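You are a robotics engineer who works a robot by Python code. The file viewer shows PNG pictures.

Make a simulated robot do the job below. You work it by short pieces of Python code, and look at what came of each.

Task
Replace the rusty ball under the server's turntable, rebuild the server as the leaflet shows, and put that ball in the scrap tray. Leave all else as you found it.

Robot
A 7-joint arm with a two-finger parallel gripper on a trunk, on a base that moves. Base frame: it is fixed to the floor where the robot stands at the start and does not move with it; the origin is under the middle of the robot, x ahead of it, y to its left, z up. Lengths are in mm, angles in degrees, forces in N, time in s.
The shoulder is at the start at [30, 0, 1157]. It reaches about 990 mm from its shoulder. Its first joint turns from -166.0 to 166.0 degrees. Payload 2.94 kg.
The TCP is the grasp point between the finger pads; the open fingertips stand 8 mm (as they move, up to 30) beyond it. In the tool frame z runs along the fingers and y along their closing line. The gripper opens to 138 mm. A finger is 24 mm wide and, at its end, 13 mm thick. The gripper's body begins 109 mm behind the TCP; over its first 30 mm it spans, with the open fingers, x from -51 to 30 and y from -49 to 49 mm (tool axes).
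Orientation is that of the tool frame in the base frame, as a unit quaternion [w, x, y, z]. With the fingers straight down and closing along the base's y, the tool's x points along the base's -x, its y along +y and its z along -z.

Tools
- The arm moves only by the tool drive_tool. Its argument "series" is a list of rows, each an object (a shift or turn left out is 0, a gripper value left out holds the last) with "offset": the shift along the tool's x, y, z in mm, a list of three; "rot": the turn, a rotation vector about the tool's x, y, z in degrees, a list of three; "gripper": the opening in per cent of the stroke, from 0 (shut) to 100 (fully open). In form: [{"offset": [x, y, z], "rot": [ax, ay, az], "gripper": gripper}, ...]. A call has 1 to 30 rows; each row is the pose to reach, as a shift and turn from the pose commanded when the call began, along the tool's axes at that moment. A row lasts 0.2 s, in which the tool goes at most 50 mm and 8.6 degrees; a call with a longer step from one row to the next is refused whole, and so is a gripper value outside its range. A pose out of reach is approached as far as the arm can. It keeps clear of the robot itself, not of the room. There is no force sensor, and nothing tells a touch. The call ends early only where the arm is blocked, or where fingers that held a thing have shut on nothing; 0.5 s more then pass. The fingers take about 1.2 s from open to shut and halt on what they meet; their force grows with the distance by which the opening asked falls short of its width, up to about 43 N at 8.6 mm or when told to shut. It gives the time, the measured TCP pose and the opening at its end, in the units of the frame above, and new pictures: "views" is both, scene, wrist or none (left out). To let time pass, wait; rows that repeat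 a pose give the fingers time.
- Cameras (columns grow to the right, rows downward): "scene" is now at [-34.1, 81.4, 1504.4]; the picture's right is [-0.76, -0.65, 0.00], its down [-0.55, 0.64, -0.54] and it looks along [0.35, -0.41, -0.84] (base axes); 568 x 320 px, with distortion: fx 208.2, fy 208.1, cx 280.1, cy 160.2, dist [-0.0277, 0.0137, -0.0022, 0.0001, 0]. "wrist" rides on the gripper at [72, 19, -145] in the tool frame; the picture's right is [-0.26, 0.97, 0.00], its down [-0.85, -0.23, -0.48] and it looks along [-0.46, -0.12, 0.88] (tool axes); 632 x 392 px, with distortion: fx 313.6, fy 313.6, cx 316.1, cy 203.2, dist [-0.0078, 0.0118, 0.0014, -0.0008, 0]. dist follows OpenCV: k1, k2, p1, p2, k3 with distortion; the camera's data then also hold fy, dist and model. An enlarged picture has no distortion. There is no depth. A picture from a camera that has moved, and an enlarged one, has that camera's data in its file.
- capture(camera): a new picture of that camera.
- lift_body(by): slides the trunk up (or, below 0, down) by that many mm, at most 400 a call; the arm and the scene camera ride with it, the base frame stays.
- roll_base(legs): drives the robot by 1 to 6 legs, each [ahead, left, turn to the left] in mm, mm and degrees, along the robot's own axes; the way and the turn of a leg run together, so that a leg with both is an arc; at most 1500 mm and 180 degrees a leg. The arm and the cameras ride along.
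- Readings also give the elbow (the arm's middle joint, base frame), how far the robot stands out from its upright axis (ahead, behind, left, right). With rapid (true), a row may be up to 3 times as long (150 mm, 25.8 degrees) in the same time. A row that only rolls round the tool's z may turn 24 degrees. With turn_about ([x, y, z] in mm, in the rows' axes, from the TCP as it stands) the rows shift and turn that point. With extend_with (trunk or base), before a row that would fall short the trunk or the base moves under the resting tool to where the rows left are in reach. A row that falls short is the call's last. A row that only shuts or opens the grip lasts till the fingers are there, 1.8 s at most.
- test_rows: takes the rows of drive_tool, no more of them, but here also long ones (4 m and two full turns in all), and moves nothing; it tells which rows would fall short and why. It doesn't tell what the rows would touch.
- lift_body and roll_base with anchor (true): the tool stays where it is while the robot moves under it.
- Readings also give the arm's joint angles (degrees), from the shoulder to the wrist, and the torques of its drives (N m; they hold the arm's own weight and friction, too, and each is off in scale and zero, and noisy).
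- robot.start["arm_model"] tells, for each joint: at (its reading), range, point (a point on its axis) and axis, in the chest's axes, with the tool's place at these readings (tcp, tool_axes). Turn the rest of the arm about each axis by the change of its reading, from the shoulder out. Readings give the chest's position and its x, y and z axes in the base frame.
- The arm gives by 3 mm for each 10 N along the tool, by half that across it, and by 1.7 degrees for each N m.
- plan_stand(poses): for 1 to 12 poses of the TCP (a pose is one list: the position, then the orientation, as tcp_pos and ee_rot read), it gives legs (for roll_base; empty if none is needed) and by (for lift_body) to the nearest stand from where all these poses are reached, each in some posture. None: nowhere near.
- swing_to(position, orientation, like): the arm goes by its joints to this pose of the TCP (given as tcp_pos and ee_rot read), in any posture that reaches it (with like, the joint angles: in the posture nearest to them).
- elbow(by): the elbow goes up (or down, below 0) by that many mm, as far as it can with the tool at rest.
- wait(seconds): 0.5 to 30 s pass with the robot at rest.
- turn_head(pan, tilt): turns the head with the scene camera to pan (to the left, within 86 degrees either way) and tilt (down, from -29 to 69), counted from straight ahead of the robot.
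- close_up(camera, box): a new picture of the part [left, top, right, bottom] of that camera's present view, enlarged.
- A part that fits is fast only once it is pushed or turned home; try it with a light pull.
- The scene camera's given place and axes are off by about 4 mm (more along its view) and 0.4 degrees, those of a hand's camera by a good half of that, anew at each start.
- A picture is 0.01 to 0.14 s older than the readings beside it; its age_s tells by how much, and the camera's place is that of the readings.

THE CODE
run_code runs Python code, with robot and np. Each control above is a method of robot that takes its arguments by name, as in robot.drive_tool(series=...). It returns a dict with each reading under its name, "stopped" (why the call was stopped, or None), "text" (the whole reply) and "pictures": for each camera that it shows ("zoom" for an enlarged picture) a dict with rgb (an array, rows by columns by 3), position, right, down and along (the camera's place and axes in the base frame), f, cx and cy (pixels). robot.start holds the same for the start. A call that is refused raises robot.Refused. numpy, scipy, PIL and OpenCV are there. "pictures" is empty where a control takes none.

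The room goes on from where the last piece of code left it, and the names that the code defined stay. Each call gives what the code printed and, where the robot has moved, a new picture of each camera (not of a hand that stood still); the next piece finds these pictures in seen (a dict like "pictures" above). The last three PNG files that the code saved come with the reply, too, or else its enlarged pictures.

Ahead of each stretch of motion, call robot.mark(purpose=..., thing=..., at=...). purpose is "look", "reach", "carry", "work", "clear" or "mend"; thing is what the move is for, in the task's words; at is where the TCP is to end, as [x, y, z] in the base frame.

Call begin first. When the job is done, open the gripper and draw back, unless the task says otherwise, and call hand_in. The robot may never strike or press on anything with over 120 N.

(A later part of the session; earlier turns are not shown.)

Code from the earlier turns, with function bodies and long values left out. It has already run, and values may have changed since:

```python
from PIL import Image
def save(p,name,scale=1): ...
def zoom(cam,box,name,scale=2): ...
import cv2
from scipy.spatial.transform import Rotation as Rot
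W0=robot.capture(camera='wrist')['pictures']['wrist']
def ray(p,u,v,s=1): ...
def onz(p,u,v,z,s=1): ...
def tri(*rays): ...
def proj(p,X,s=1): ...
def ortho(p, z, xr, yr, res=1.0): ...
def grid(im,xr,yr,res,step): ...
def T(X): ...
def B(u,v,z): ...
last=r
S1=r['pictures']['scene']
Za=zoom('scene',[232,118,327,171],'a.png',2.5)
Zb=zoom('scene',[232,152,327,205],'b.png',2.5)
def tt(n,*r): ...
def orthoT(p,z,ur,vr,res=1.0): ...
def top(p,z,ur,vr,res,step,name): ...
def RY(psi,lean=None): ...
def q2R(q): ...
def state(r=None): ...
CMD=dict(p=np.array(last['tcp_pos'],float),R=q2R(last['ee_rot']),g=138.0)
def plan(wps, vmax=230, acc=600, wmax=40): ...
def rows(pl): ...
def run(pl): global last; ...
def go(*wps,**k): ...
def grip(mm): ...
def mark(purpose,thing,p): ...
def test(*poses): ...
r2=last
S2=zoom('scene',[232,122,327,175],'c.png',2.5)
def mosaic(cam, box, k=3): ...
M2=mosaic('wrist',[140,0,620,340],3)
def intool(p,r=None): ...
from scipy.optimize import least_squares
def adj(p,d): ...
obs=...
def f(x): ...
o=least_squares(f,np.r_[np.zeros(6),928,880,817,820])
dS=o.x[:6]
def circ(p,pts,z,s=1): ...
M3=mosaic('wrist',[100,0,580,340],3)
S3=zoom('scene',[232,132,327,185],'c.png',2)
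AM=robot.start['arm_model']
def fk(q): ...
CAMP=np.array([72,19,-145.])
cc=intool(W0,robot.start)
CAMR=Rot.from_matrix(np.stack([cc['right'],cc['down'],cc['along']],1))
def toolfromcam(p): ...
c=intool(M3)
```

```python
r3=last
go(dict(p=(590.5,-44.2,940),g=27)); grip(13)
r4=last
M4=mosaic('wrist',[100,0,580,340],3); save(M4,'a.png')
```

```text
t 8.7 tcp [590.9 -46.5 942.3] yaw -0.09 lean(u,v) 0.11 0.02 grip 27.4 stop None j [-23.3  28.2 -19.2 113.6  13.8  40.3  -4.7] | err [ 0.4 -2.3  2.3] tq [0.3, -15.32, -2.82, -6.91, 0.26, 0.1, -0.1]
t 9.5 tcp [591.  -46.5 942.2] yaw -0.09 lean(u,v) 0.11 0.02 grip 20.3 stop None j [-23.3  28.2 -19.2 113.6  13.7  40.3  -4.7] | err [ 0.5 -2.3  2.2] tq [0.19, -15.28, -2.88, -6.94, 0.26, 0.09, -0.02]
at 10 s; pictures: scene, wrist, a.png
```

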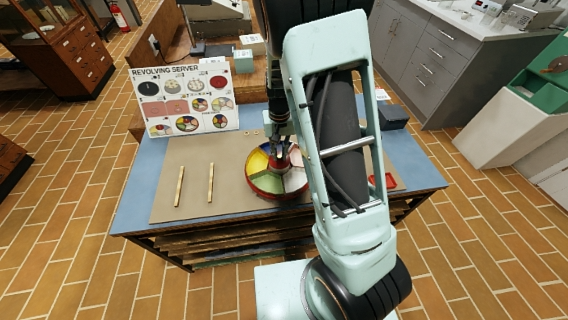

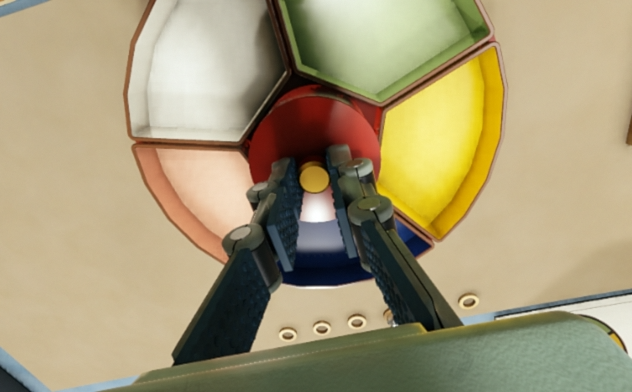

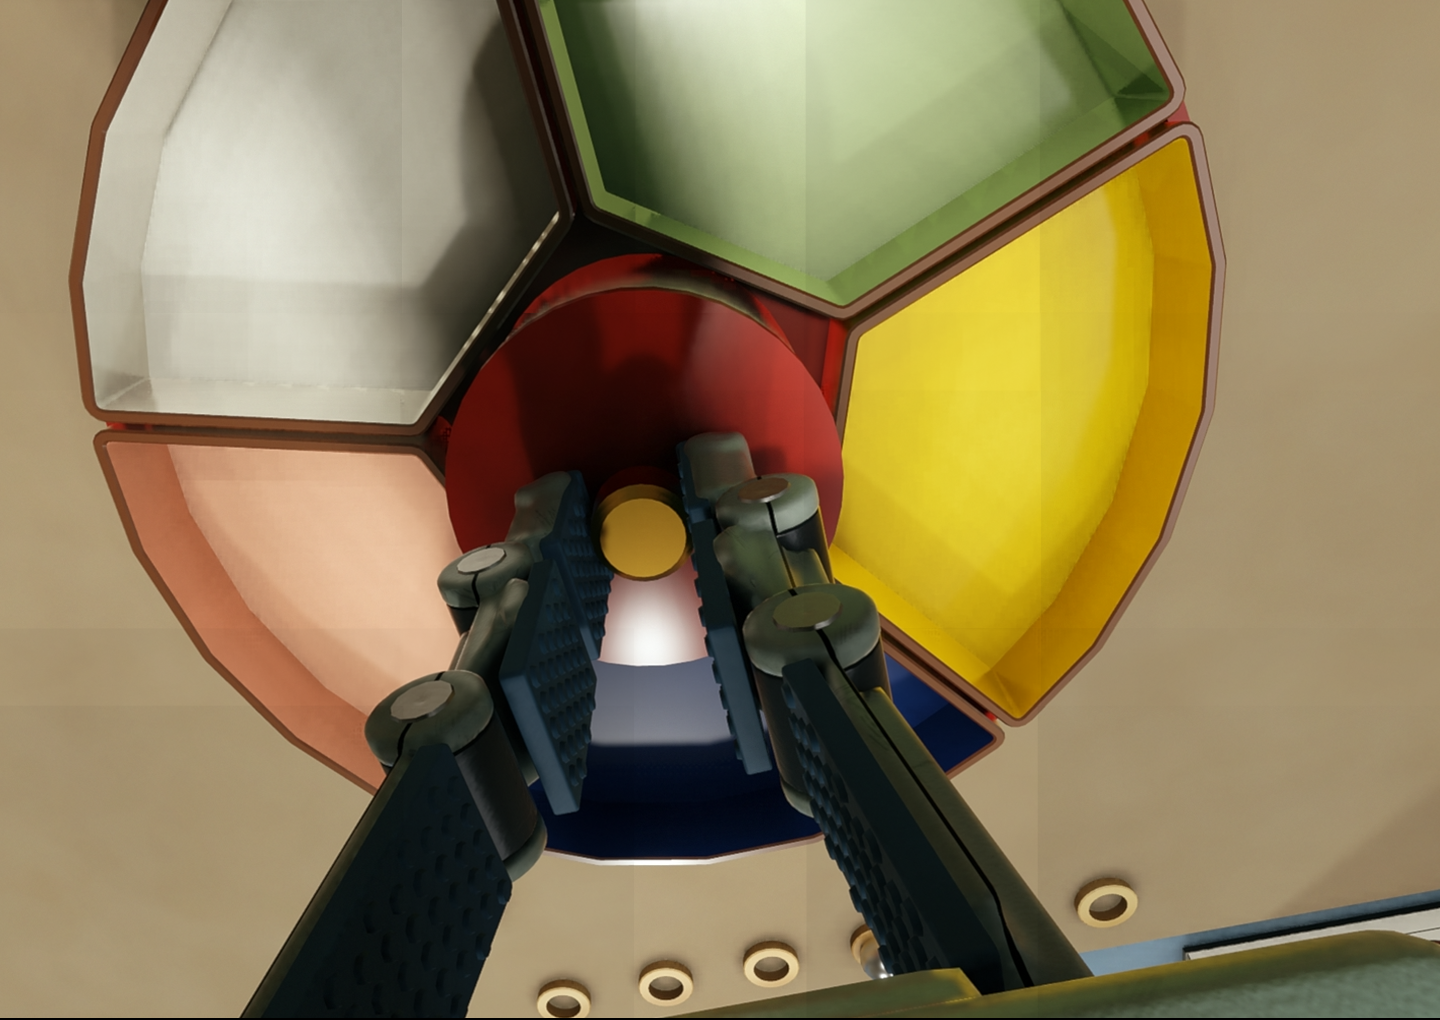

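```python
CMD['p']=CMD['p']+B(0.4,-1.6,1.8)
mark('carry','lid',(752,185,856))
go(dict(p=(591,-46,985),r=25),dict(p=(752,185,960),r=45),dict(p=(752,185,880)))
r5=last
M5=mosaic('wrist',[0,0,632,340],2.4); save(M5,'a.png')
S5=zoom('scene',[175,110,270,163],'c.png',2)
```

```text
t 12.2 tcp [752.  185.4 880.1] yaw -0.09 lean(u,v) 0.11 0.02 grip 20.3 stop None j [-32.8  64.9 -16.   53.6  16.1  63.2  18.2] | err [0.  0.4 0.1] tq [0.28, -23.8, -3.29, -8.5, 0.24, 0.13, -0.04]
at 12 s; pictures: scene, wrist, a.png, c.png
```

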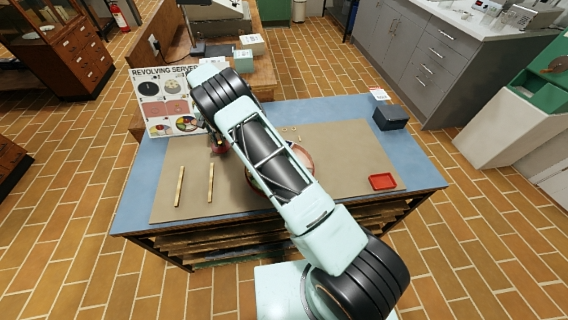

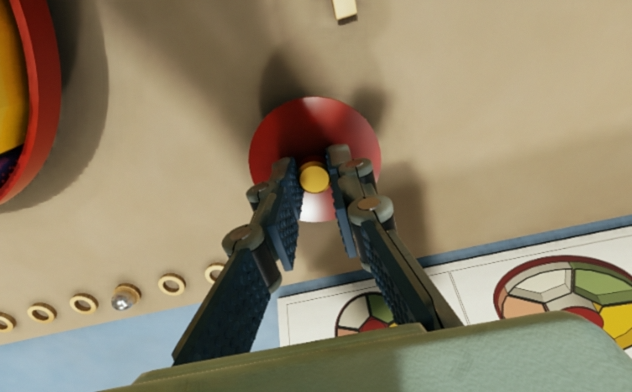

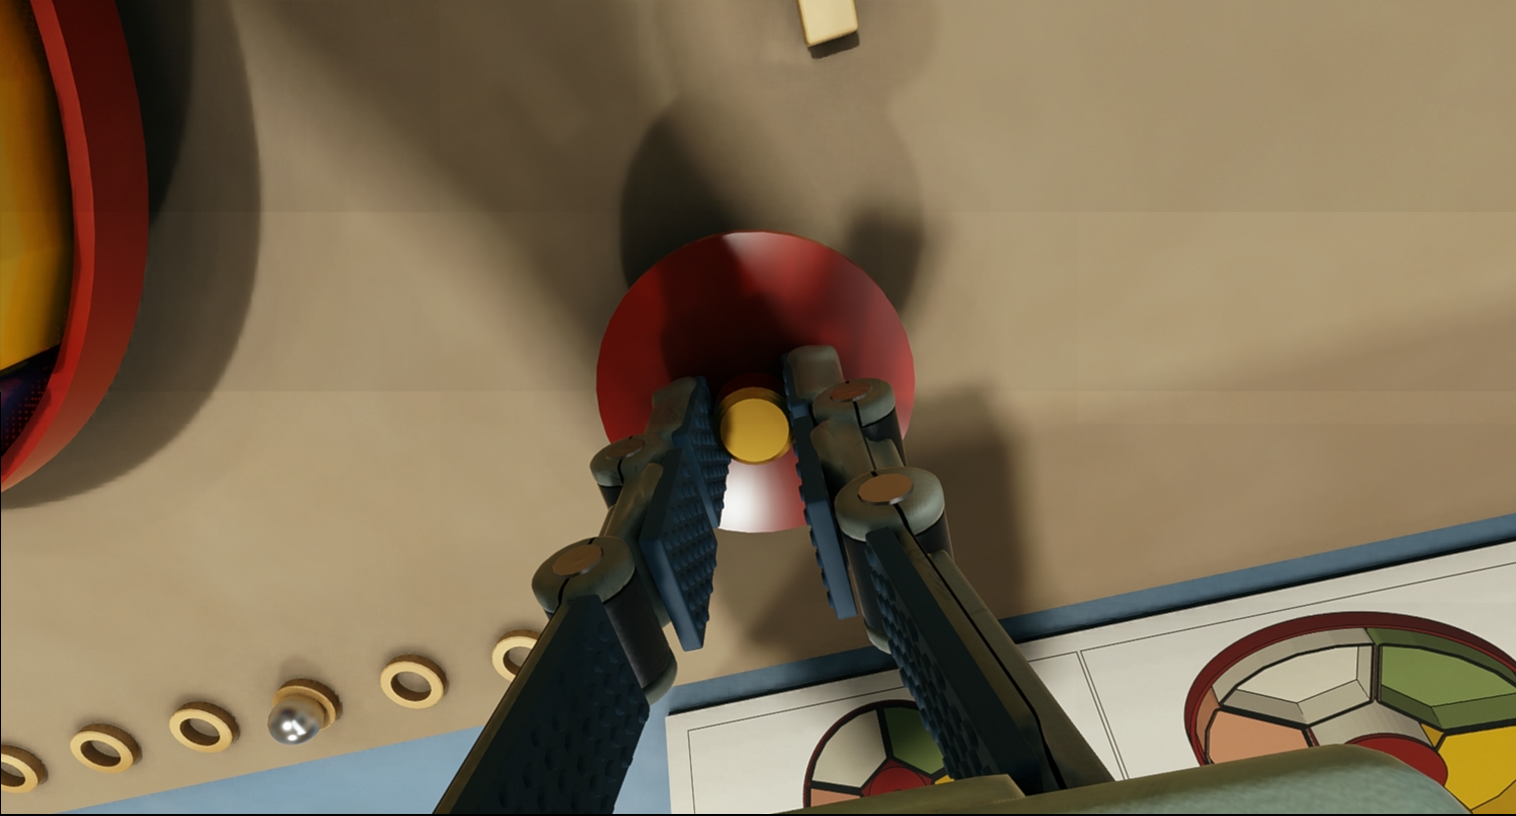

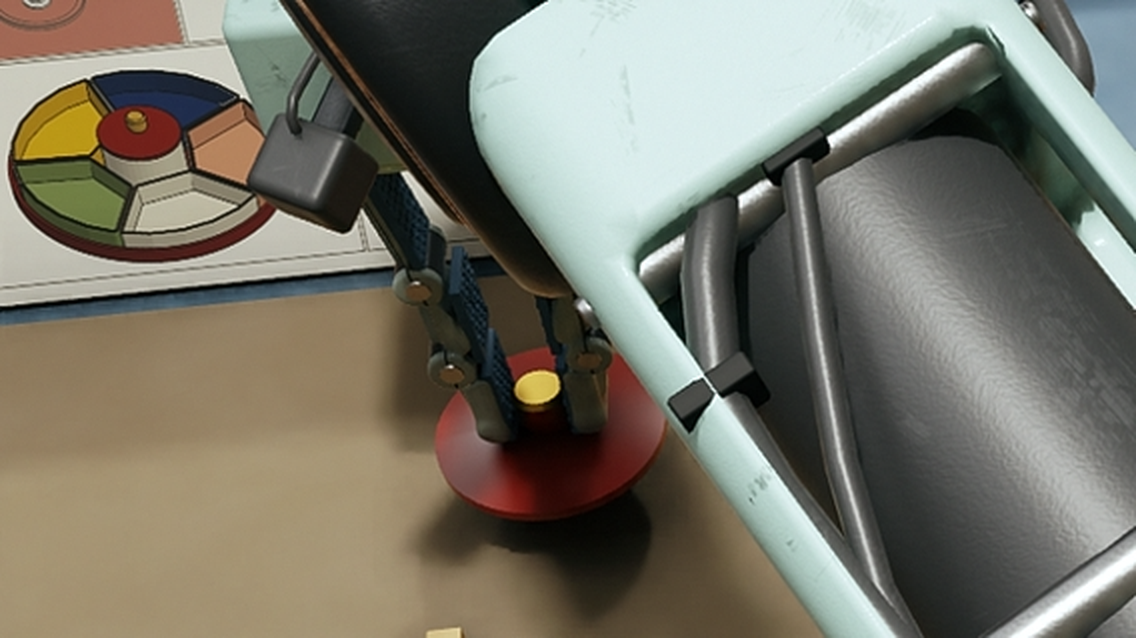

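```python
tt('ring2',ray(M2,818,868),ray(M5,411,684),ray(M4,1106,905))
tt('ring4',ray(M2,633.5,903.5),ray(M5,200.5,728.5),ray(M4,770,967))
tt('ring5',ray(M2,544.5,920),ray(M5,101.5,749),ray(M4,665,986))
tt('rail',ray(M2,1293,464),ray(M5,808,46))
tt('rail',ray(M2,1327,458),ray(M5,858,32))
tt('ball',ray(M2,727,892),ray(M5,295,718))
print(last['text'])
```

```text
ring2 [815.9  47.2 839.4] [20.5, 5.3, 19.1]
ring4 [838.4 -60.5 815.9] [0.6, 0.0, 0.7]
ring5 [ 838.3 -105.4  815.5] [0.7, 0.2, 0.8]
rail [678.3 217.9 826.1] [1.4, 1.4]
rail [678.8 229.4 826.4] [1.3, 1.3]
ball [837.1 -14.8 822.4] [0.8, 0.8]
t: 12.2
tcp_pos: [768.5, -96.4, 880.1]
ee_rot: [0.001, 0.183, 0.983, 0.0]
grip_width: 20.3
joint angles: [-32.8, 64.9, -16.0, 53.6, 16.1, 63.2, 18.2]
joint torques: [0.28, -23.8, -3.29, -8.5, 0.24, 0.13, -0.04]
elbow: [440.8, -90.4, 1282.9]
joints allow a turn about the tool's z of: [170.0, -210.0]
trunk travel left (down, up): [-378.0, 76.0]
robot x, y, heading: [79.5, -143.0, -21.3]
stands out: [680.0, 283.0, 337.0, 283.0]
chest position: [77.0, -136.8, 1157.1]
chest axes: [[0.9315, -0.3636, 0.0], [0.3636, 0.9315, 0.0], [-0.0001, 0.0, 1.0]]
head pan, tilt: [-8.0, 51.9]
at 12 s; pictures: none, as the robot has not moved
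```

```python
go(dict(p=(752,185,856),v=60))
M6=mosaic('wrist',[0,0,632,340],2.4); save(M6,'a.png'); r6=last
```

```text
t 13.2 tcp [752.  185.2 857.3] yaw -0.09 lean(u,v) 0.11 0.02 grip 20.3 stop None j [-32.6  67.  -15.5  53.2  16.2  61.5  18.2] | err [-0.   0.2  1.3] tq [0.11, -21.92, -3.08, -7.38, 0.22, -0.15, -0.07]
at 13 s; pictures: scene, wrist, a.png
```

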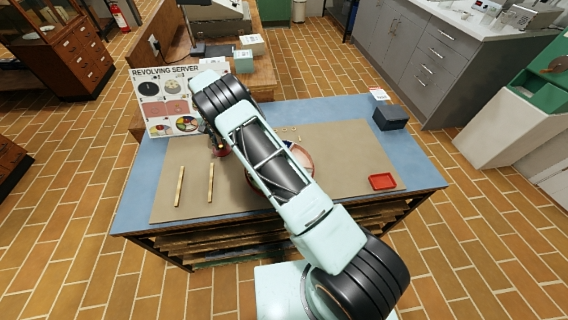

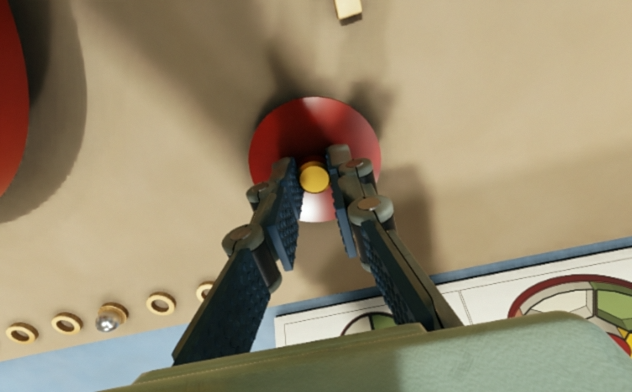

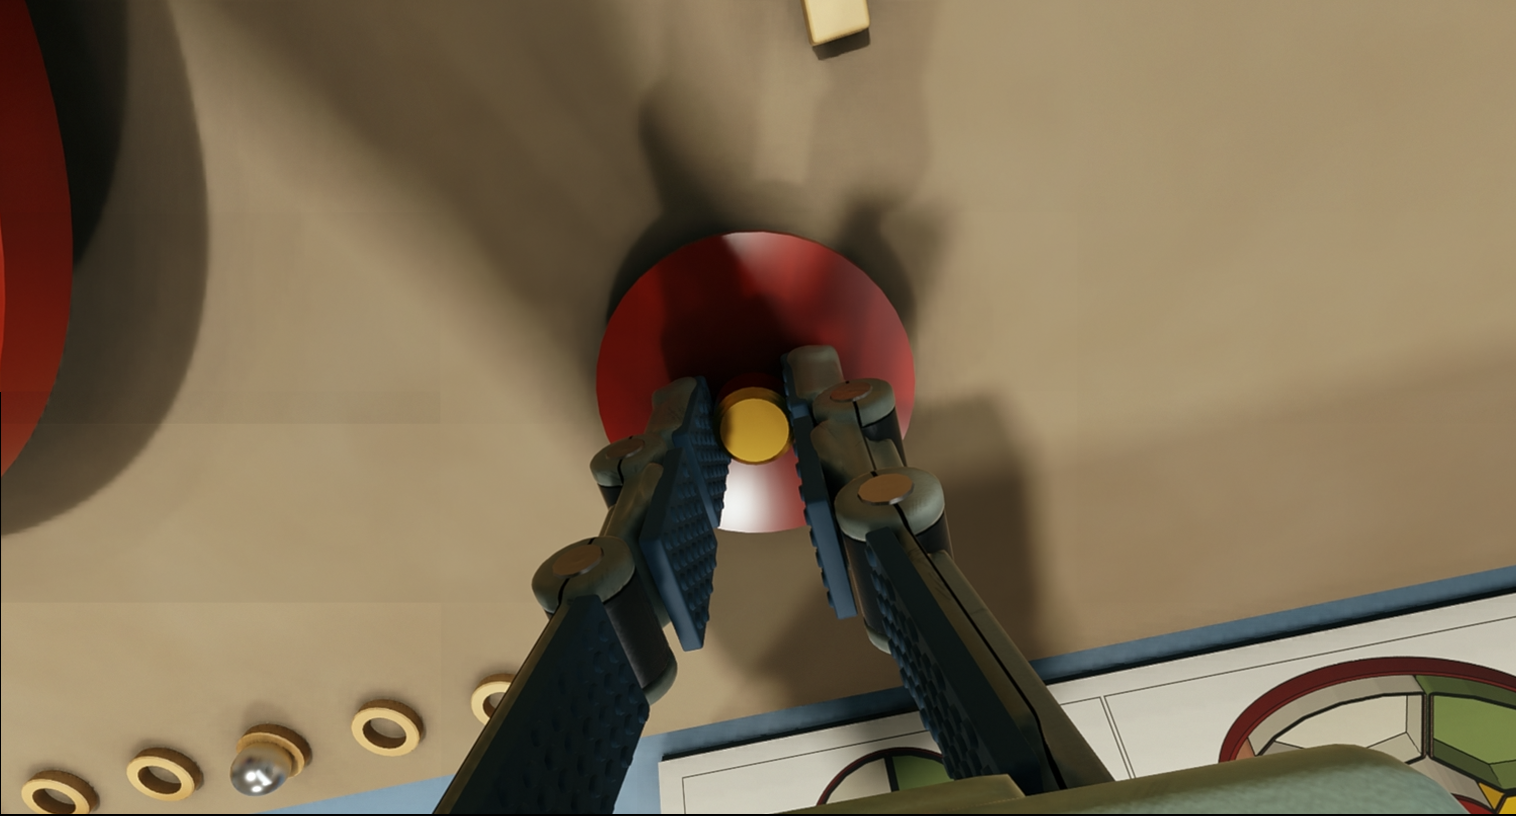

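```python
PARK=dict(lid=(752,185.2,857.3))
mark('clear','lid',(752,185,900))
grip(38)
mark('reach','cup',(591,-46,907))
go(dict(p=(752,185,955),g=50,r=55),dict(p=(591,-46,965),g=100,r=25),dict(p=(591,-46,940)))
M7=mosaic('wrist',[100,0,580,340],3); save(M7,'a.png'); r7=last
S7=zoom('scene',[232,132,327,185],'c.png',2)
```

```text
t 14.0 tcp [751.7 184.1 855.5] yaw -0.09 lean(u,v) 0.11 0.02 grip 37.7 stop None j [-32.6  67.1 -15.5  53.4  16.2  61.2  18.2] | err [-0.3 -0.9 -0.5] tq [-0.16, -24.53, -3.23, -7.71, 0.25, 0.06, -0.09]
t 16.8 tcp [591.3 -45.7 940.2] yaw 0.13 lean(u,v) -0.15 0.20 grip 100.5 stop None j [-22.8  28.4 -18.8 113.8  14.1  40.   -5.2] | err [0.3 0.3 0.2] tq [-0.38, -15.7, -3.12, -6.45, 0.16, -0.01, 0.01]
at 17 s; pictures: scene, wrist, a.png, c.png
```

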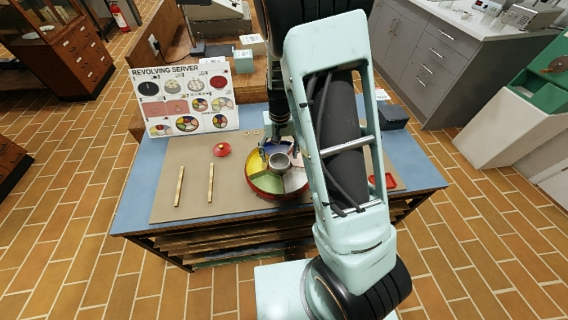

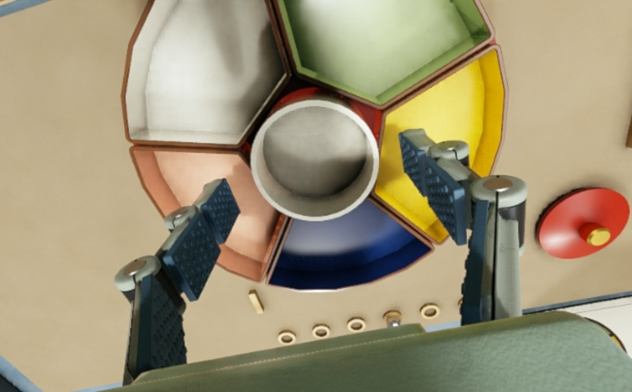

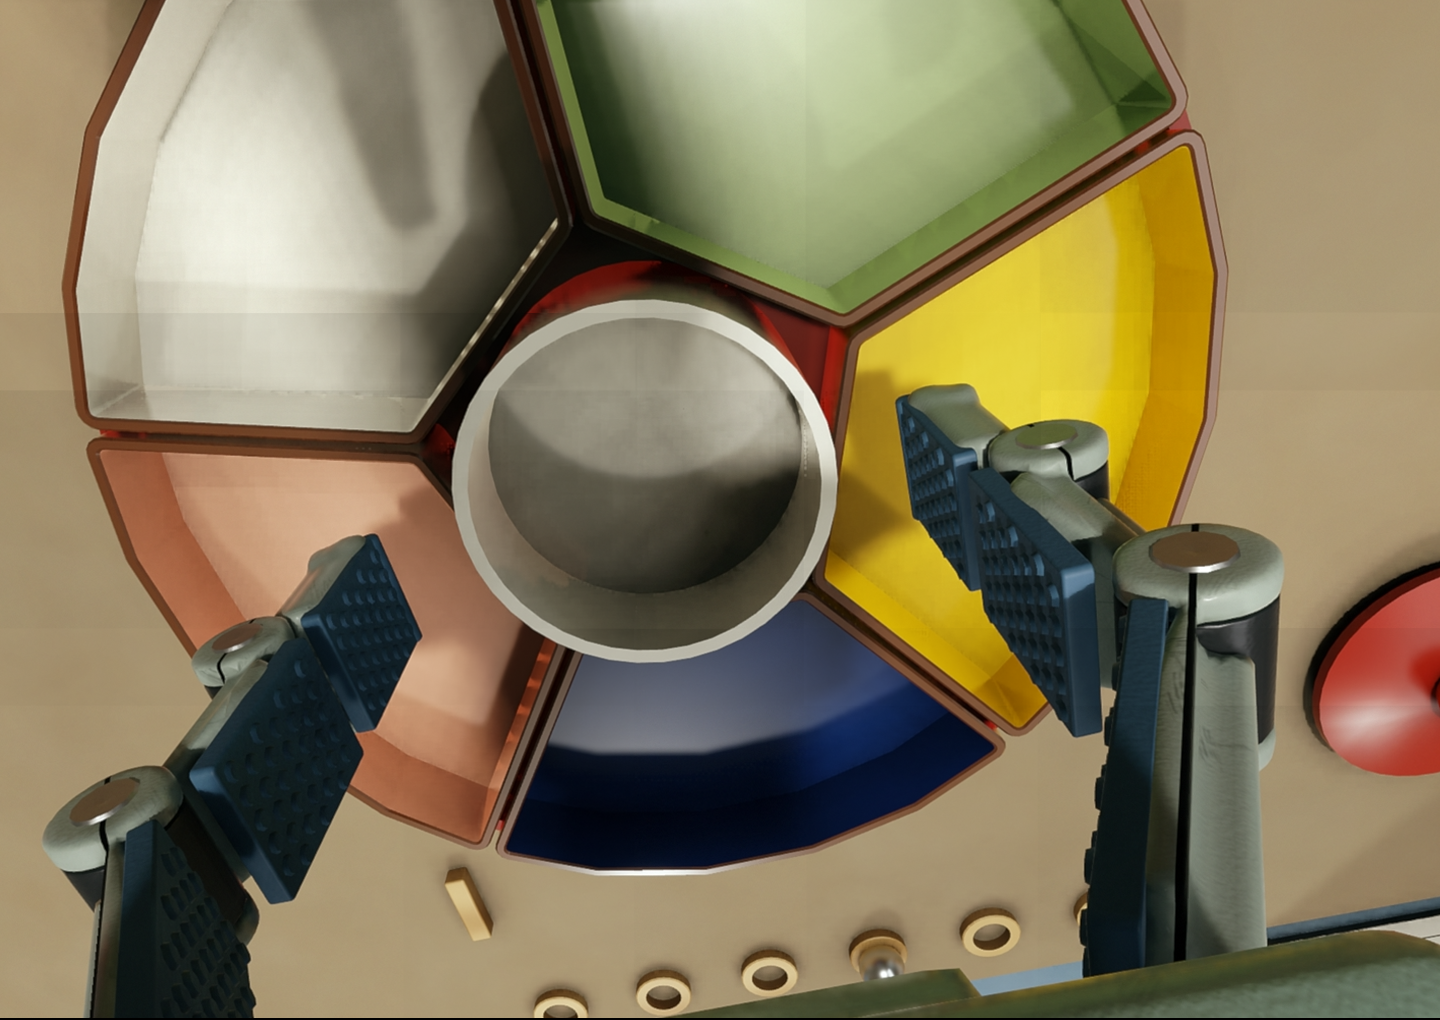

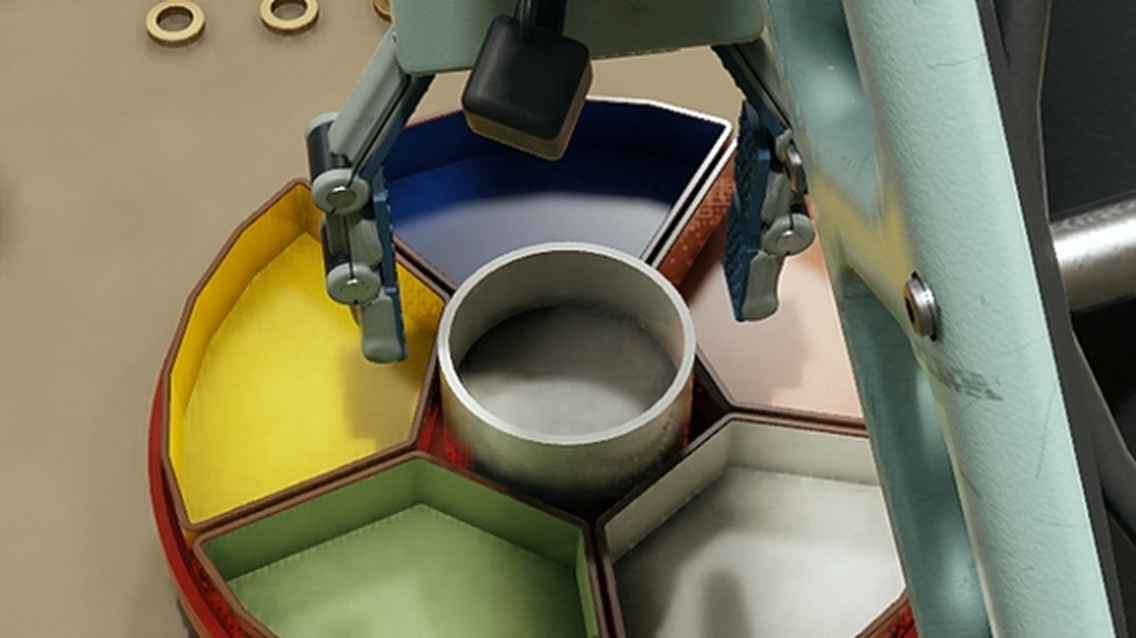

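```python
print(circ(M7,[(452,480),(643,299),(838,480),(645,662)],901.5))
def tool(p): c=intool(p);c['position']=CAMP;M=CAMR.as_matrix();c['right'],c['down'],c['along']=M.T;return c
c=tool(M7)
for z in (22,24,26): print(z,onz(c,378,533,z),onz(c,423,635,z),onz(c,895,400,z))
print(onz(c,645,476,38.5))
go(dict(p=(591,-46,909),g=92,v=80)); grip(72)
M8=mosaic('wrist',[100,0,580,340],3); save(M8,'a.png'); r8=last
```

```text
[588.5 -46.5  39.9   0. ]
22 [ 14.8 -50.7  22. ] [ -8.8 -50.8  22. ] [14.5 49.4 22. ]
24 [ 14.1 -51.6  24. ] [ -9.7 -51.6  24. ] [13.8 49.8 24. ]
26 [ 13.4 -52.4  26. ] [-10.7 -52.5  26. ] [13.1 50.2 26. ]
[ 6.6  0.5 38.5]
t 18.0 tcp [591.3 -46.2 908.5] yaw 0.13 lean(u,v) -0.27 0.18 grip 91.1 stop None j [-21.4  32.2 -17.1 114.2  15.8  36.   -6.5] | err [ 0.3 -0.2 -0.5] tq [0.11, -16.21, -2.96, -6.05, 0.27, 0.08, -0.1]
t 18.8 tcp [591.4 -46.1 908.8] yaw 0.13 lean(u,v) -0.18 0.32 grip 80.2 stop None j [-21.4  32.2 -17.1 114.2  15.8  36.   -6.6] | err [ 0.4 -0.1 -0.2] tq [0.68, -16.15, -2.59, -6.05, 0.31, 0.1, -0.09]
at 19 s; pictures: scene, wrist, a.png
```

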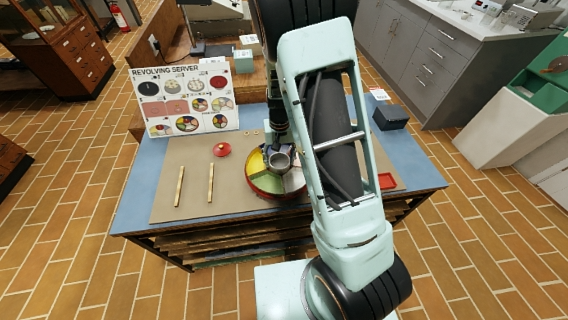

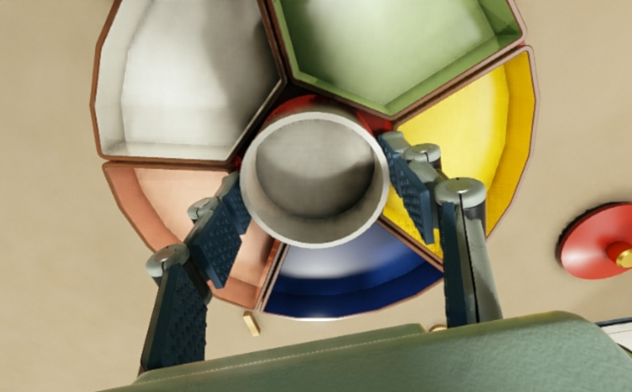

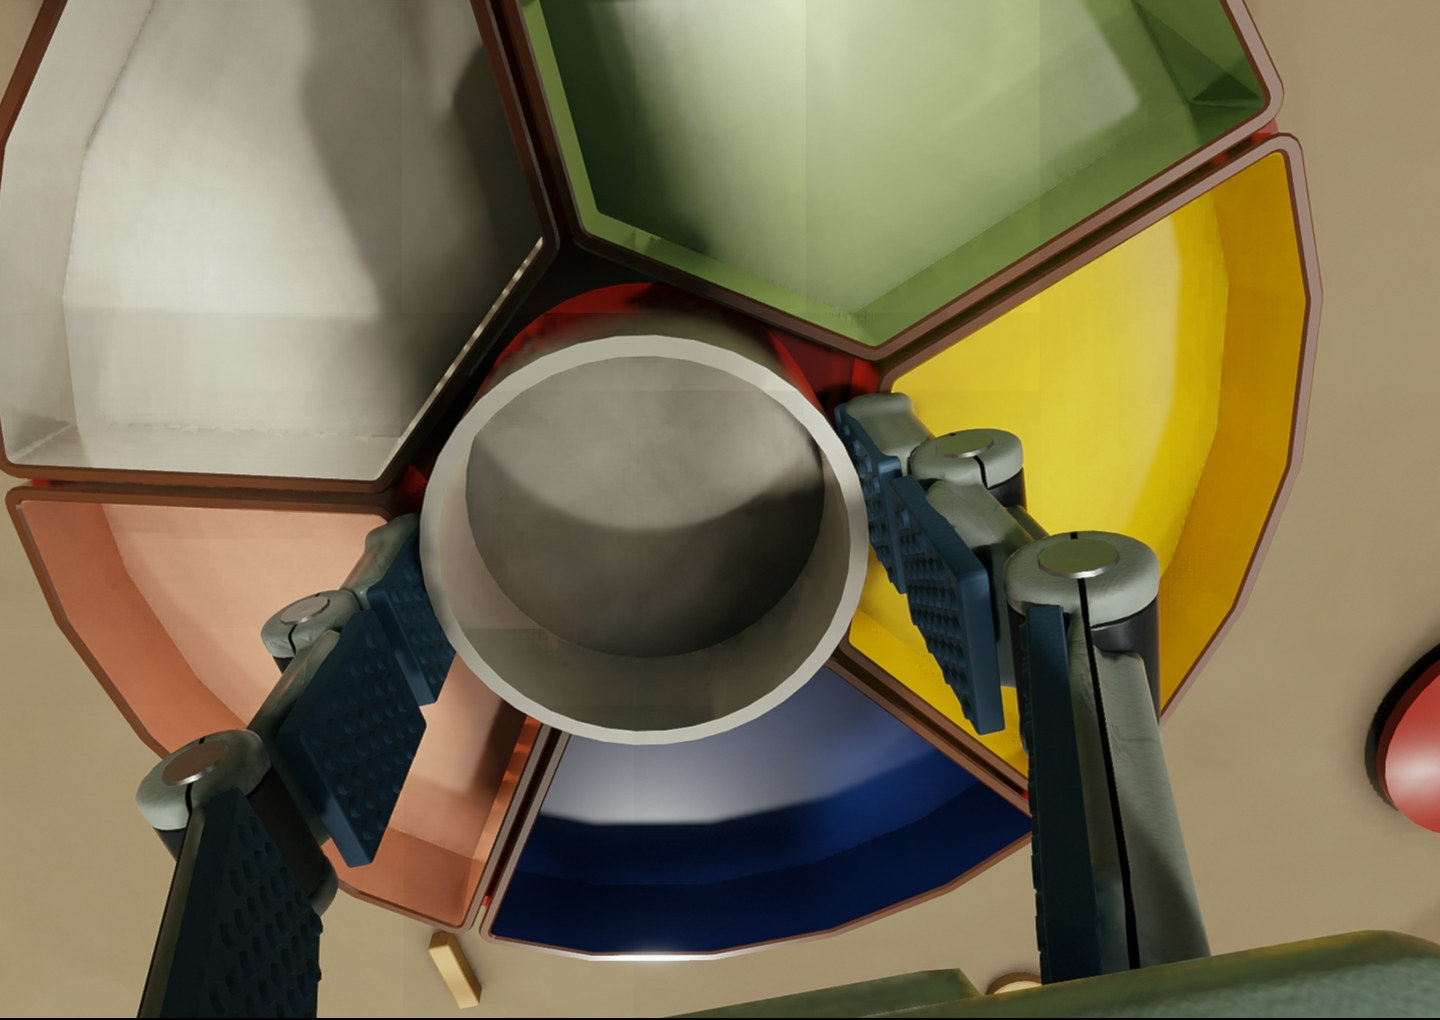

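```python
from scipy.ndimage import map_coordinates, gaussian_filter1d
def edges(p,X,Tn,w,pol=None):
    # search the strongest colour edge across the projected curve
    a=proj(p,X);t=proj(p,X+Tn*0.1)-a;t/=np.linalg.norm(t,axis=1,keepdims=True)+1e-9;n=np.stack([t[:,1],-t[:,0]],1)
    s=np.arange(-w-3,w+3.01,0.5);Q=a[:,None]+n[:,None]*s[None,:,None]
    im=p['rgb'];H,W=im.shape[:2]
    pr=np.stack([map_coordinates(im[...,k],[Q[...,1],Q[...,0]],order=1,output=float) for k in range(3)],-1)
    g=gaussian_filter1d(np.sqrt(pr+5),2,axis=1,order=1)
    m=np.linalg.norm(g,axis=2) if pol is None else np.maximum(g@np.array(pol,float),0)
    m[:,:6]=0;m[:,-6:]=0
    k=m.argmax(1);i=np.arange(len(k));ok=(a[:,0]>w+4)&(a[:,0]<W-w-5)&(a[:,1]>w+4)&(a[:,1]<H-w-5)&(m[i,k]>0.08)&(k>6)&(k<len(s)-7)
    d=0.5*(m[i,k-1]-m[i,k+1])/(m[i,k-1]-2*m[i,k]+m[i,k+1]-1e-9)
    return a+n*(s[k]+0.5*d)[:,None],n,ok
def fit(p,model,x0,ws=(8,4,3),pol=None,prior=None,draw=None):
    x=np.array(x0,float)
    for w in ws:
        X,Tn=model(x);E,n,ok=edges(p,X,Tn,w,pol)
        def f(y):
            r=((proj(p,model(y)[0])-E)*n).sum(1)[ok]
            return r if prior is None else np.r_[r,prior(y)]
        o=least_squares(f,x,loss='cauchy',f_scale=max(0.6,w/5));x=o.x
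    r=o.fun[:ok.sum()]
    if draw:
        im=p['rgb'].copy()
        for u,v in proj(p,model(x)[0]): cv2.circle(im,(int(round(u)),int(round(v))),1,(0,255,255),-1)
        Image.fromarray(im).save(draw)
    return x,'%d/%d in, med %.2f'%((abs(r)<1).sum(),len(ok),np.median(abs(r)))
def circle(c,r,n=120,a0=0,a1=360):
    a=np.radians(np.linspace(a0,a1,n,endpoint=False));e=np.stack([np.cos(a),np.sin(a),0*a],1)
    return np.array(c)+r*e,np.stack([-np.sin(a),np.cos(a),0*a],1)
def tab(p):
    o=dict(p)
    for k in('position','right','down','along'): o[k]=T(p[k])
    return o
np.set_printoptions(precision=2,suppress=True)
print(fit(tab(M7),lambda x:circle(x,40),[588.5,-46.5,901.5]))
x,_=fit(tab(M8),lambda x:circle(x,40),[588.5,-46.5,901.5]);print(x,_)
print(fit(tool(M8),lambda x:circle(x,40),[3,0,7]))
for z in(835,840,845,850): print(z,np.linalg.norm(onz(tab(M8),640,283,z)[:2]-x[:2]))
xs,_=fit(tab(adj(S7,dS)),lambda x:circle(x,40),[589,-46,901],ws=(2,1.5));print(xs,_)
```

```text
(array([588.59, -46.75, 901.19]), '120/120 in, med 0.23')
[588.67 -45.61 901.46] 120/120 in, med 0.27
(array([ 2.09, -0.86,  6.93]), '120/120 in, med 0.20')
835 37.18667088195615
840 37.98794003108643
845 38.78927703299229
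850 39.59067776754192
[587.02 -45.1  903.59] 119/120 in, med 0.14
at 19 s; pictures: none, as the robot has not moved
```

```python
mark('carry','cup',(775,88,870))
go(dict(p=(591,-46,975),r=25,v=120),dict(p=(775,88,965),r=45),dict(p=(775,88,890)),dict(p=(775,88,870),v=50))
M9=mosaic('wrist',[0,0,632,340],2.4); save(M9,'a.png'); r9=last
```

```text
t 22.0 tcp [777.17  87.2  871.8 ] yaw 0.13 lean(u,v) -0.02 0.11 grip 80.2 stop None j [-24.4  63.3 -15.7  58.5  16.4  60.2   8.5] | err [ 2.17 -0.8   1.8 ] tq [0.01, -25.12, -3.37, -8.62, 0.27, 0.16, -0.05]
at 22 s; pictures: scene, wrist, a.png
```

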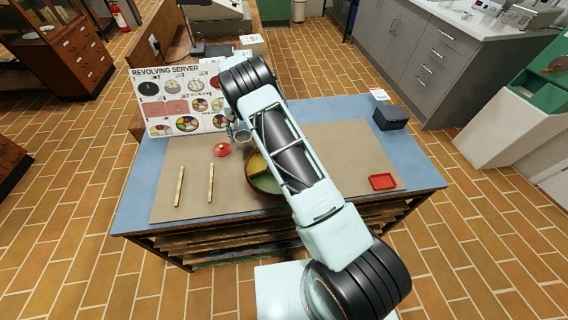

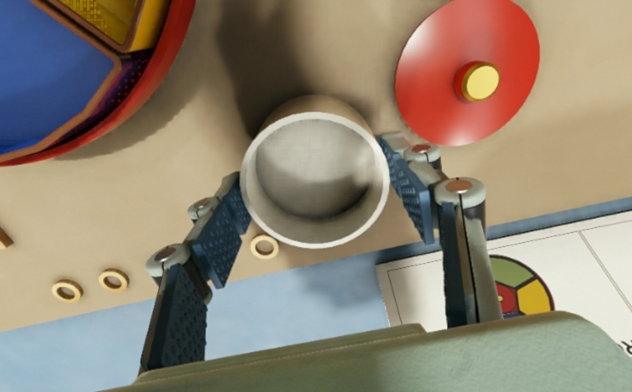

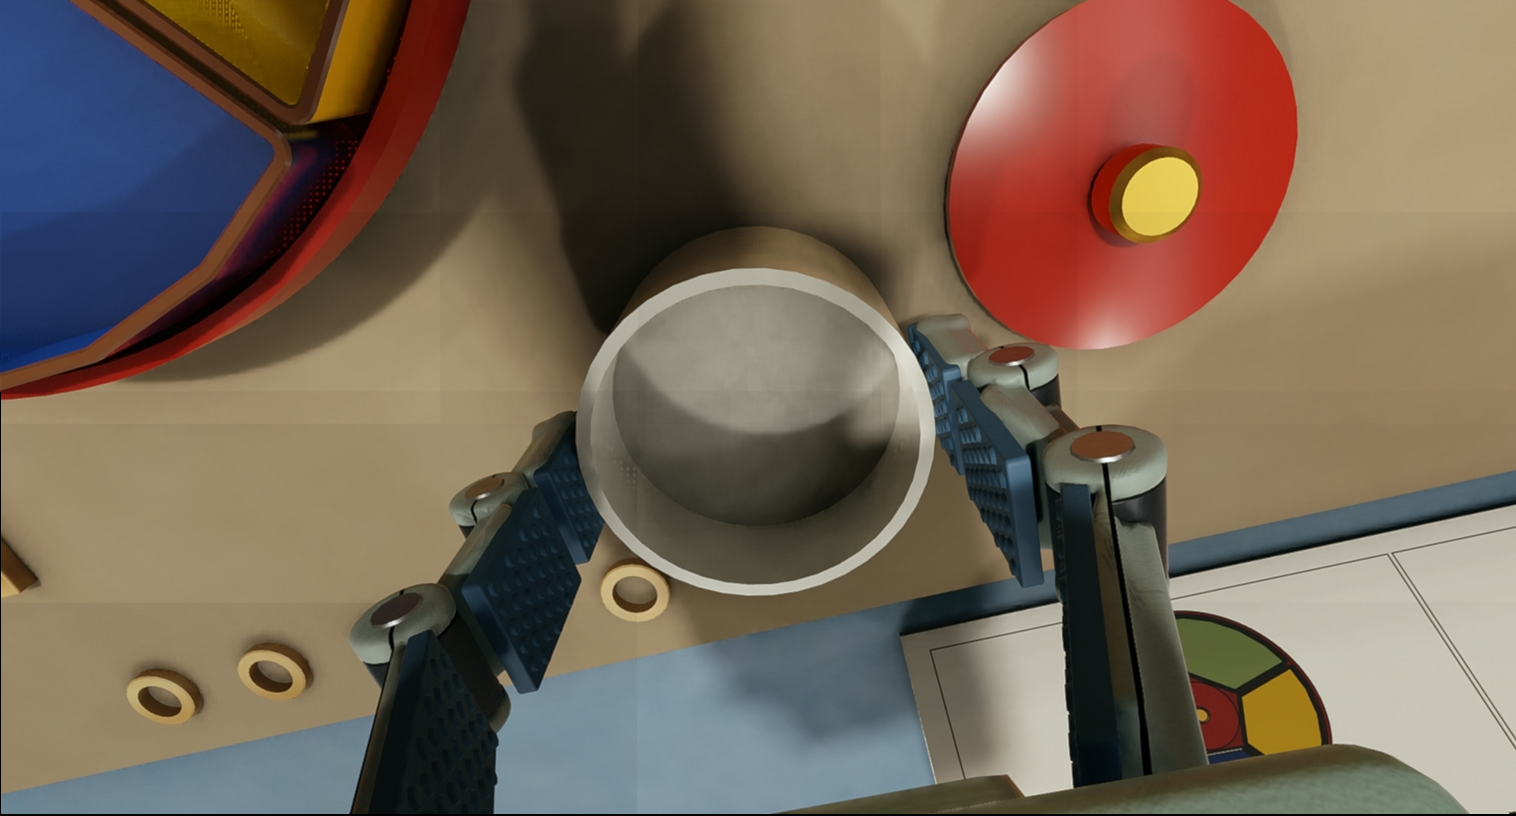

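```python
go(dict(p=(775,88,867.5),v=30))
print(fit(tool(M5),lambda x:circle(x[:3],41),[2,-1,37]))
print(fit(tab(M9),lambda x:circle(x[:3],41),[750,185,820]))
print(fit(tab(M3),lambda x:circle(x[:3],41),[589,-46,905]))
```

```text
t 22.4 tcp [776.67  87.12 869.2 ] yaw 0.02 lean(u,v) -0.04 0.23 grip 80.2 stop None j [-24.4  63.6 -15.6  58.3  16.3  60.1   8.6] | err [ 1.67 -0.88  1.7 ] tq [-0.62, -23.72, -3.15, -8.4, 0.33, 0.02, -0.1]
(array([ 2.83, -0.73, 37.25]), '69/120 in, med 0.34')
(array([749.75, 184.57, 822.37]), '89/120 in, med 0.19')
(array([589.1 , -45.92, 905.8 ]), '61/120 in, med 0.46')
at 22 s; pictures: scene, wrist
```

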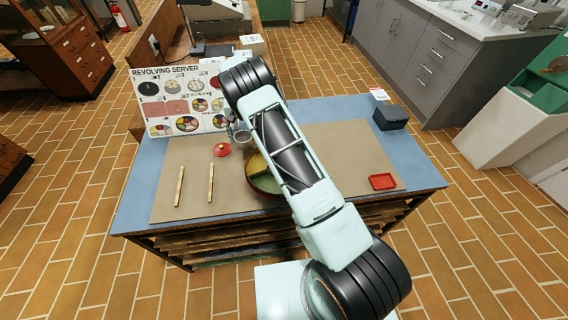

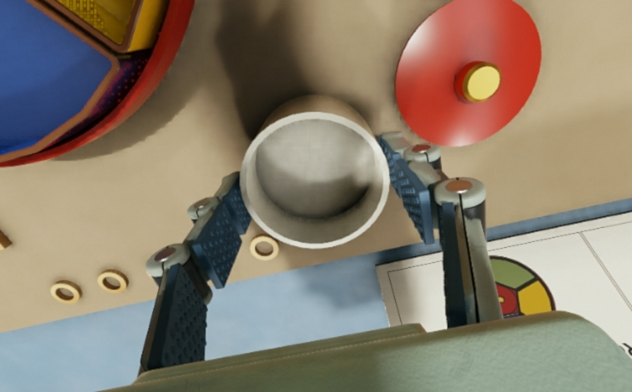

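```python
def onx(p,u,v,x):
    o,d=ray(p,u,v);return o+d*(x-o[0])/d[0]
c=tool(M7)
for uv in[(1047,436),(1108,445),(1194,550),(1283,562),(236,634),(193,665),(104,798),(44,840)]: print(onx(c,*uv,15),onx(c,*uv,17))
PARK['cup']=(775,88,867.5)
C=np.array([591,-46.])
ANG=dict(blue=0.3,yellow=72.3,green=144.3,white=-143.7,pink=-71.7)
PSI=dict(blue=-89.7,yellow=-17.7,green=54.3,white=-53.7,pink=18.3)
def dpos(n,r=86.5): a=np.radians(ANG[n]);return C+r*np.array([np.cos(a),np.sin(a)])
mark('clear','cup',(775,88,920)); grip(94)
p=dpos('yellow'); mark('reach','yellow dish',(*p,888))
go(dict(p=(775,88,935),r=25),dict(p=(*p,935),R=RY(PSI['yellow']),r=15),dict(p=(*p,915)))
M10=mosaic('wrist',[70,0,550,340],3); save(M10,'a.png'); r10=last
S10=zoom('scene',[232,132,327,185],'c.png',2)
```

```text
[ 15.    63.94 -11.88] [ 17.    62.37 -16.55]
[ 15.   69.2 -20.1] [ 17.    67.44 -24.48]
[ 15.    64.89 -52.1 ] [ 17.    63.28 -55.36]
[ 15.    70.6  -58.28] [ 17.    68.79 -61.32]
[ 15.   -67.27  -9.9 ] [ 17.   -64.25 -14.64]
[ 15.   -71.39 -17.88] [ 17.   -68.22 -22.34]
[ 15.   -68.2  -51.26] [ 17.   -65.14 -54.55]
[ 15.   -72.73 -57.66] [ 17.   -69.51 -60.72]
t 22.9 tcp [776.34  87.96 868.8 ] yaw 0.13 lean(u,v) -0.02 0.11 grip 94.5 stop None j [-24.5  63.5 -15.6  58.7  16.3  59.9   8.6] | err [ 1.34 -0.04  1.3 ] tq [0.27, -23.69, -3.27, -8.0, 0.26, 0.08, -0.06]
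t 25.0 tcp [617.38  36.9  918.2 ] yaw -17.43 lean(u,v) -0.01 0.23 grip 93.9 stop None j [-33.4  36.4 -21.6 105.2  19.3  42.   18.4] | err [0.08 0.5  3.2 ] tq [0.51, -16.42, -3.34, -6.95, 0.23, 0.03, -0.07]
at 25 s; pictures: scene, wrist, a.png, c.png
```

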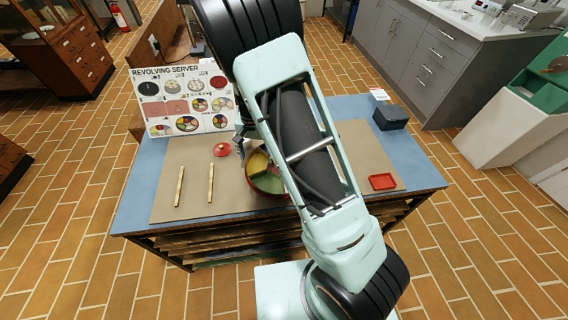

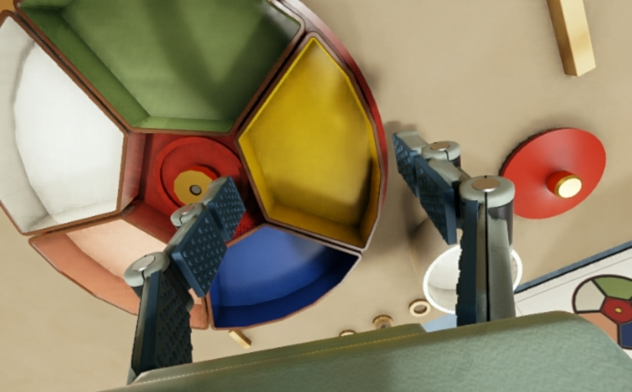

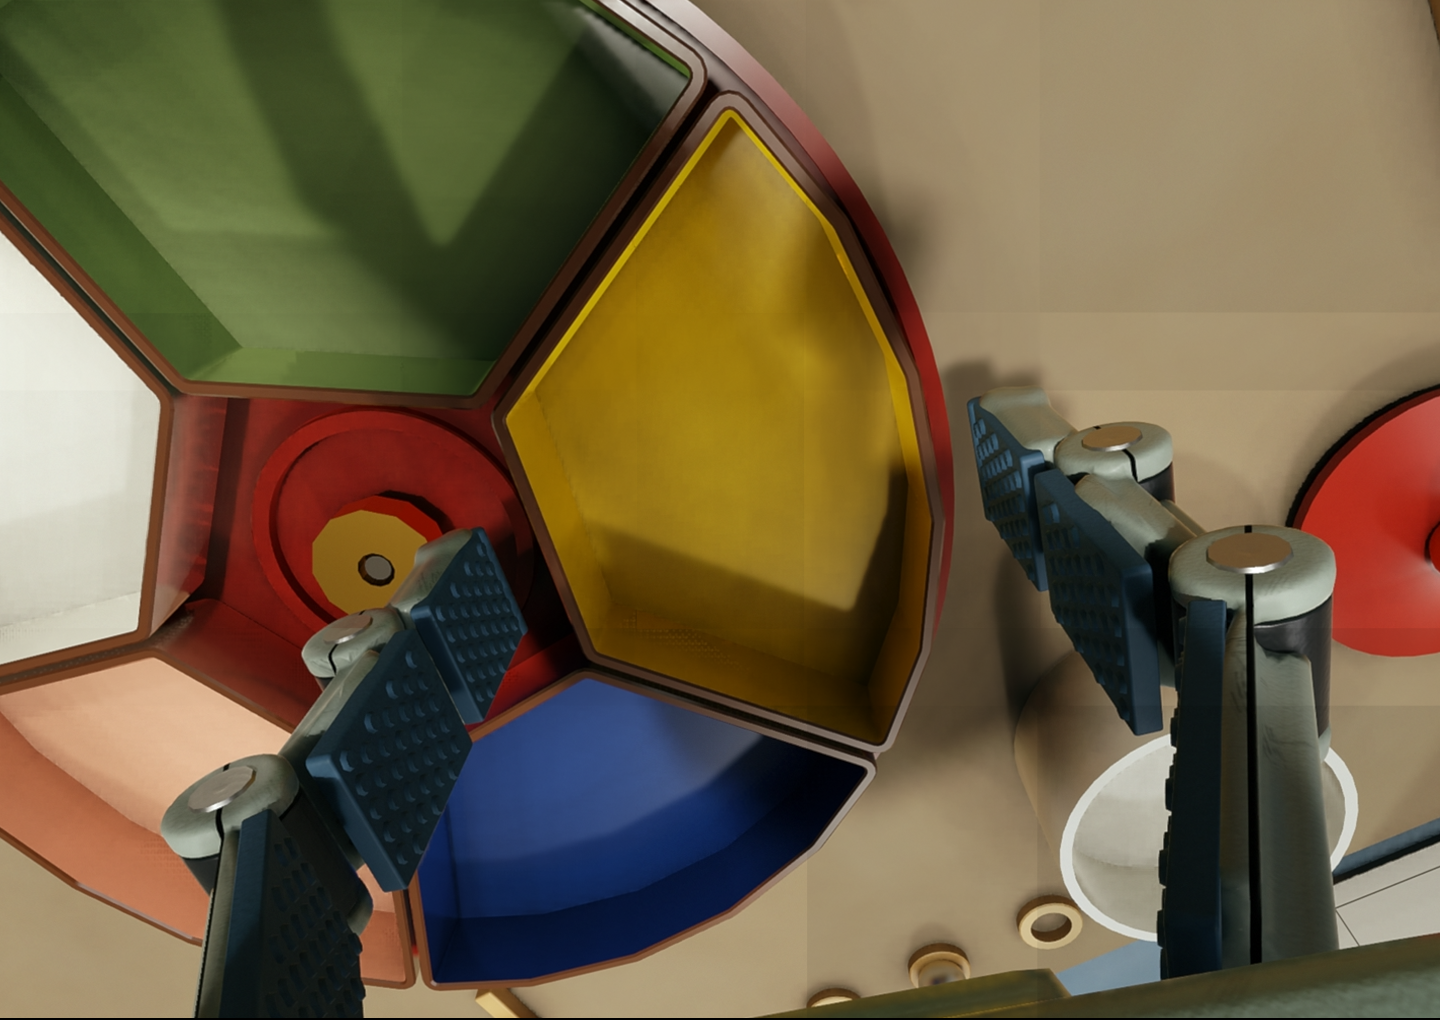

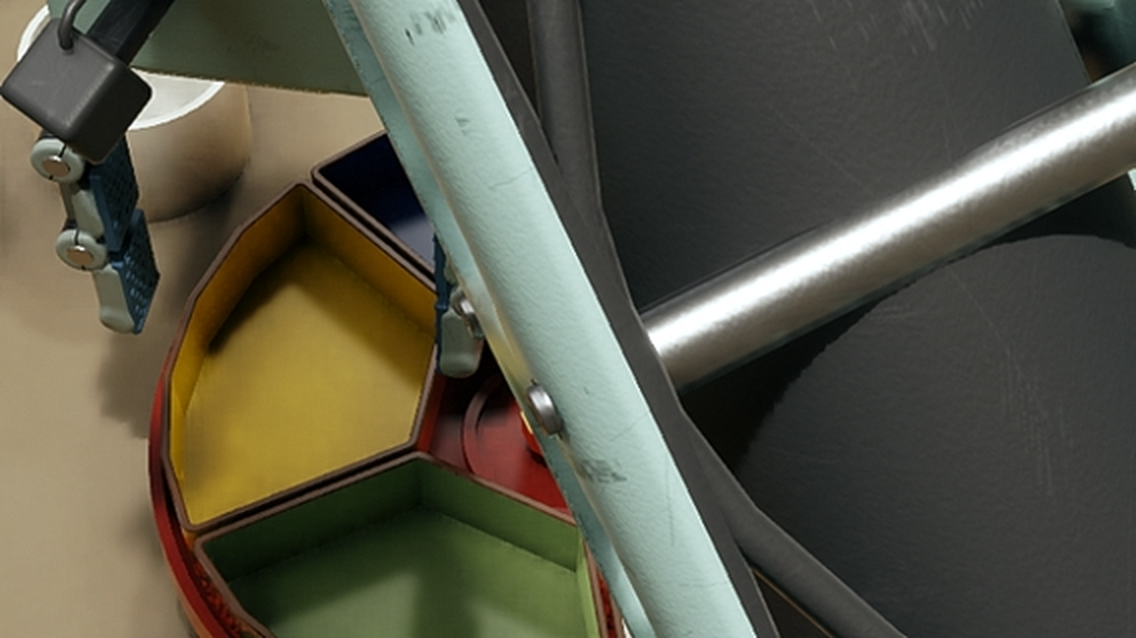

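```python
CAMP=np.array([70.0,19.9,-145.])
def dishpoly(sh,off=0):
    ai,ao,g,ph=sh   # inner wall, outer facets, side gap, facet angle ; lines n.x<=d
    L=[(180,-ai),(-126,-g)]+[(k*ph,ao) for k in(-2,-1,0,1,2)]+[(126,-g)]
    N=np.array([[np.cos(np.radians(a)),np.sin(np.radians(a))] for a,d in L]);D=np.array([d for a,d in L])-off
    return np.array([np.linalg.solve(N[[i,(i+1)%8]],D[[i,(i+1)%8]]) for i in range(8)])
NS=[24,8,8,8,8,8,24,20]
def dishpts(pose,sh,off):
    # pose: grip centre x,y,z, heading of outward radial
    Pv=dishpoly(sh,off)-[(sh[0]+sh[1])/2,0];X=[];Tn=[]
    for i in range(8):
        a,b=Pv[i],Pv[(i+1)%8]
        for t in np.linspace(0.12,0.88,NS[i]): X.append([*(a+(b-a)*t),0]);Tn.append([*(b-a)/np.linalg.norm(b-a),0])
    R=Rot.from_euler('z',pose[3],degrees=True)
    if len(pose)>4: R=Rot.from_rotvec(np.radians([pose[4],pose[5],0]))*R
    return R.apply(X)+pose[:3],R.apply(Tn)
def cat(*ms): return np.vstack([m[0] for m in ms]),np.vstack([m[1] for m in ms])
top(M10,875.5,(520,720),(-100,100),0.2,10,'a.png')
Zn=zoom('wrist',[140,140,260,230],'b.png',2)
print(T(toolfromcam(M10)[0]))
```

```text
[614.56  35.59 918.51]
at 25 s; pictures: a.png, b.png
```

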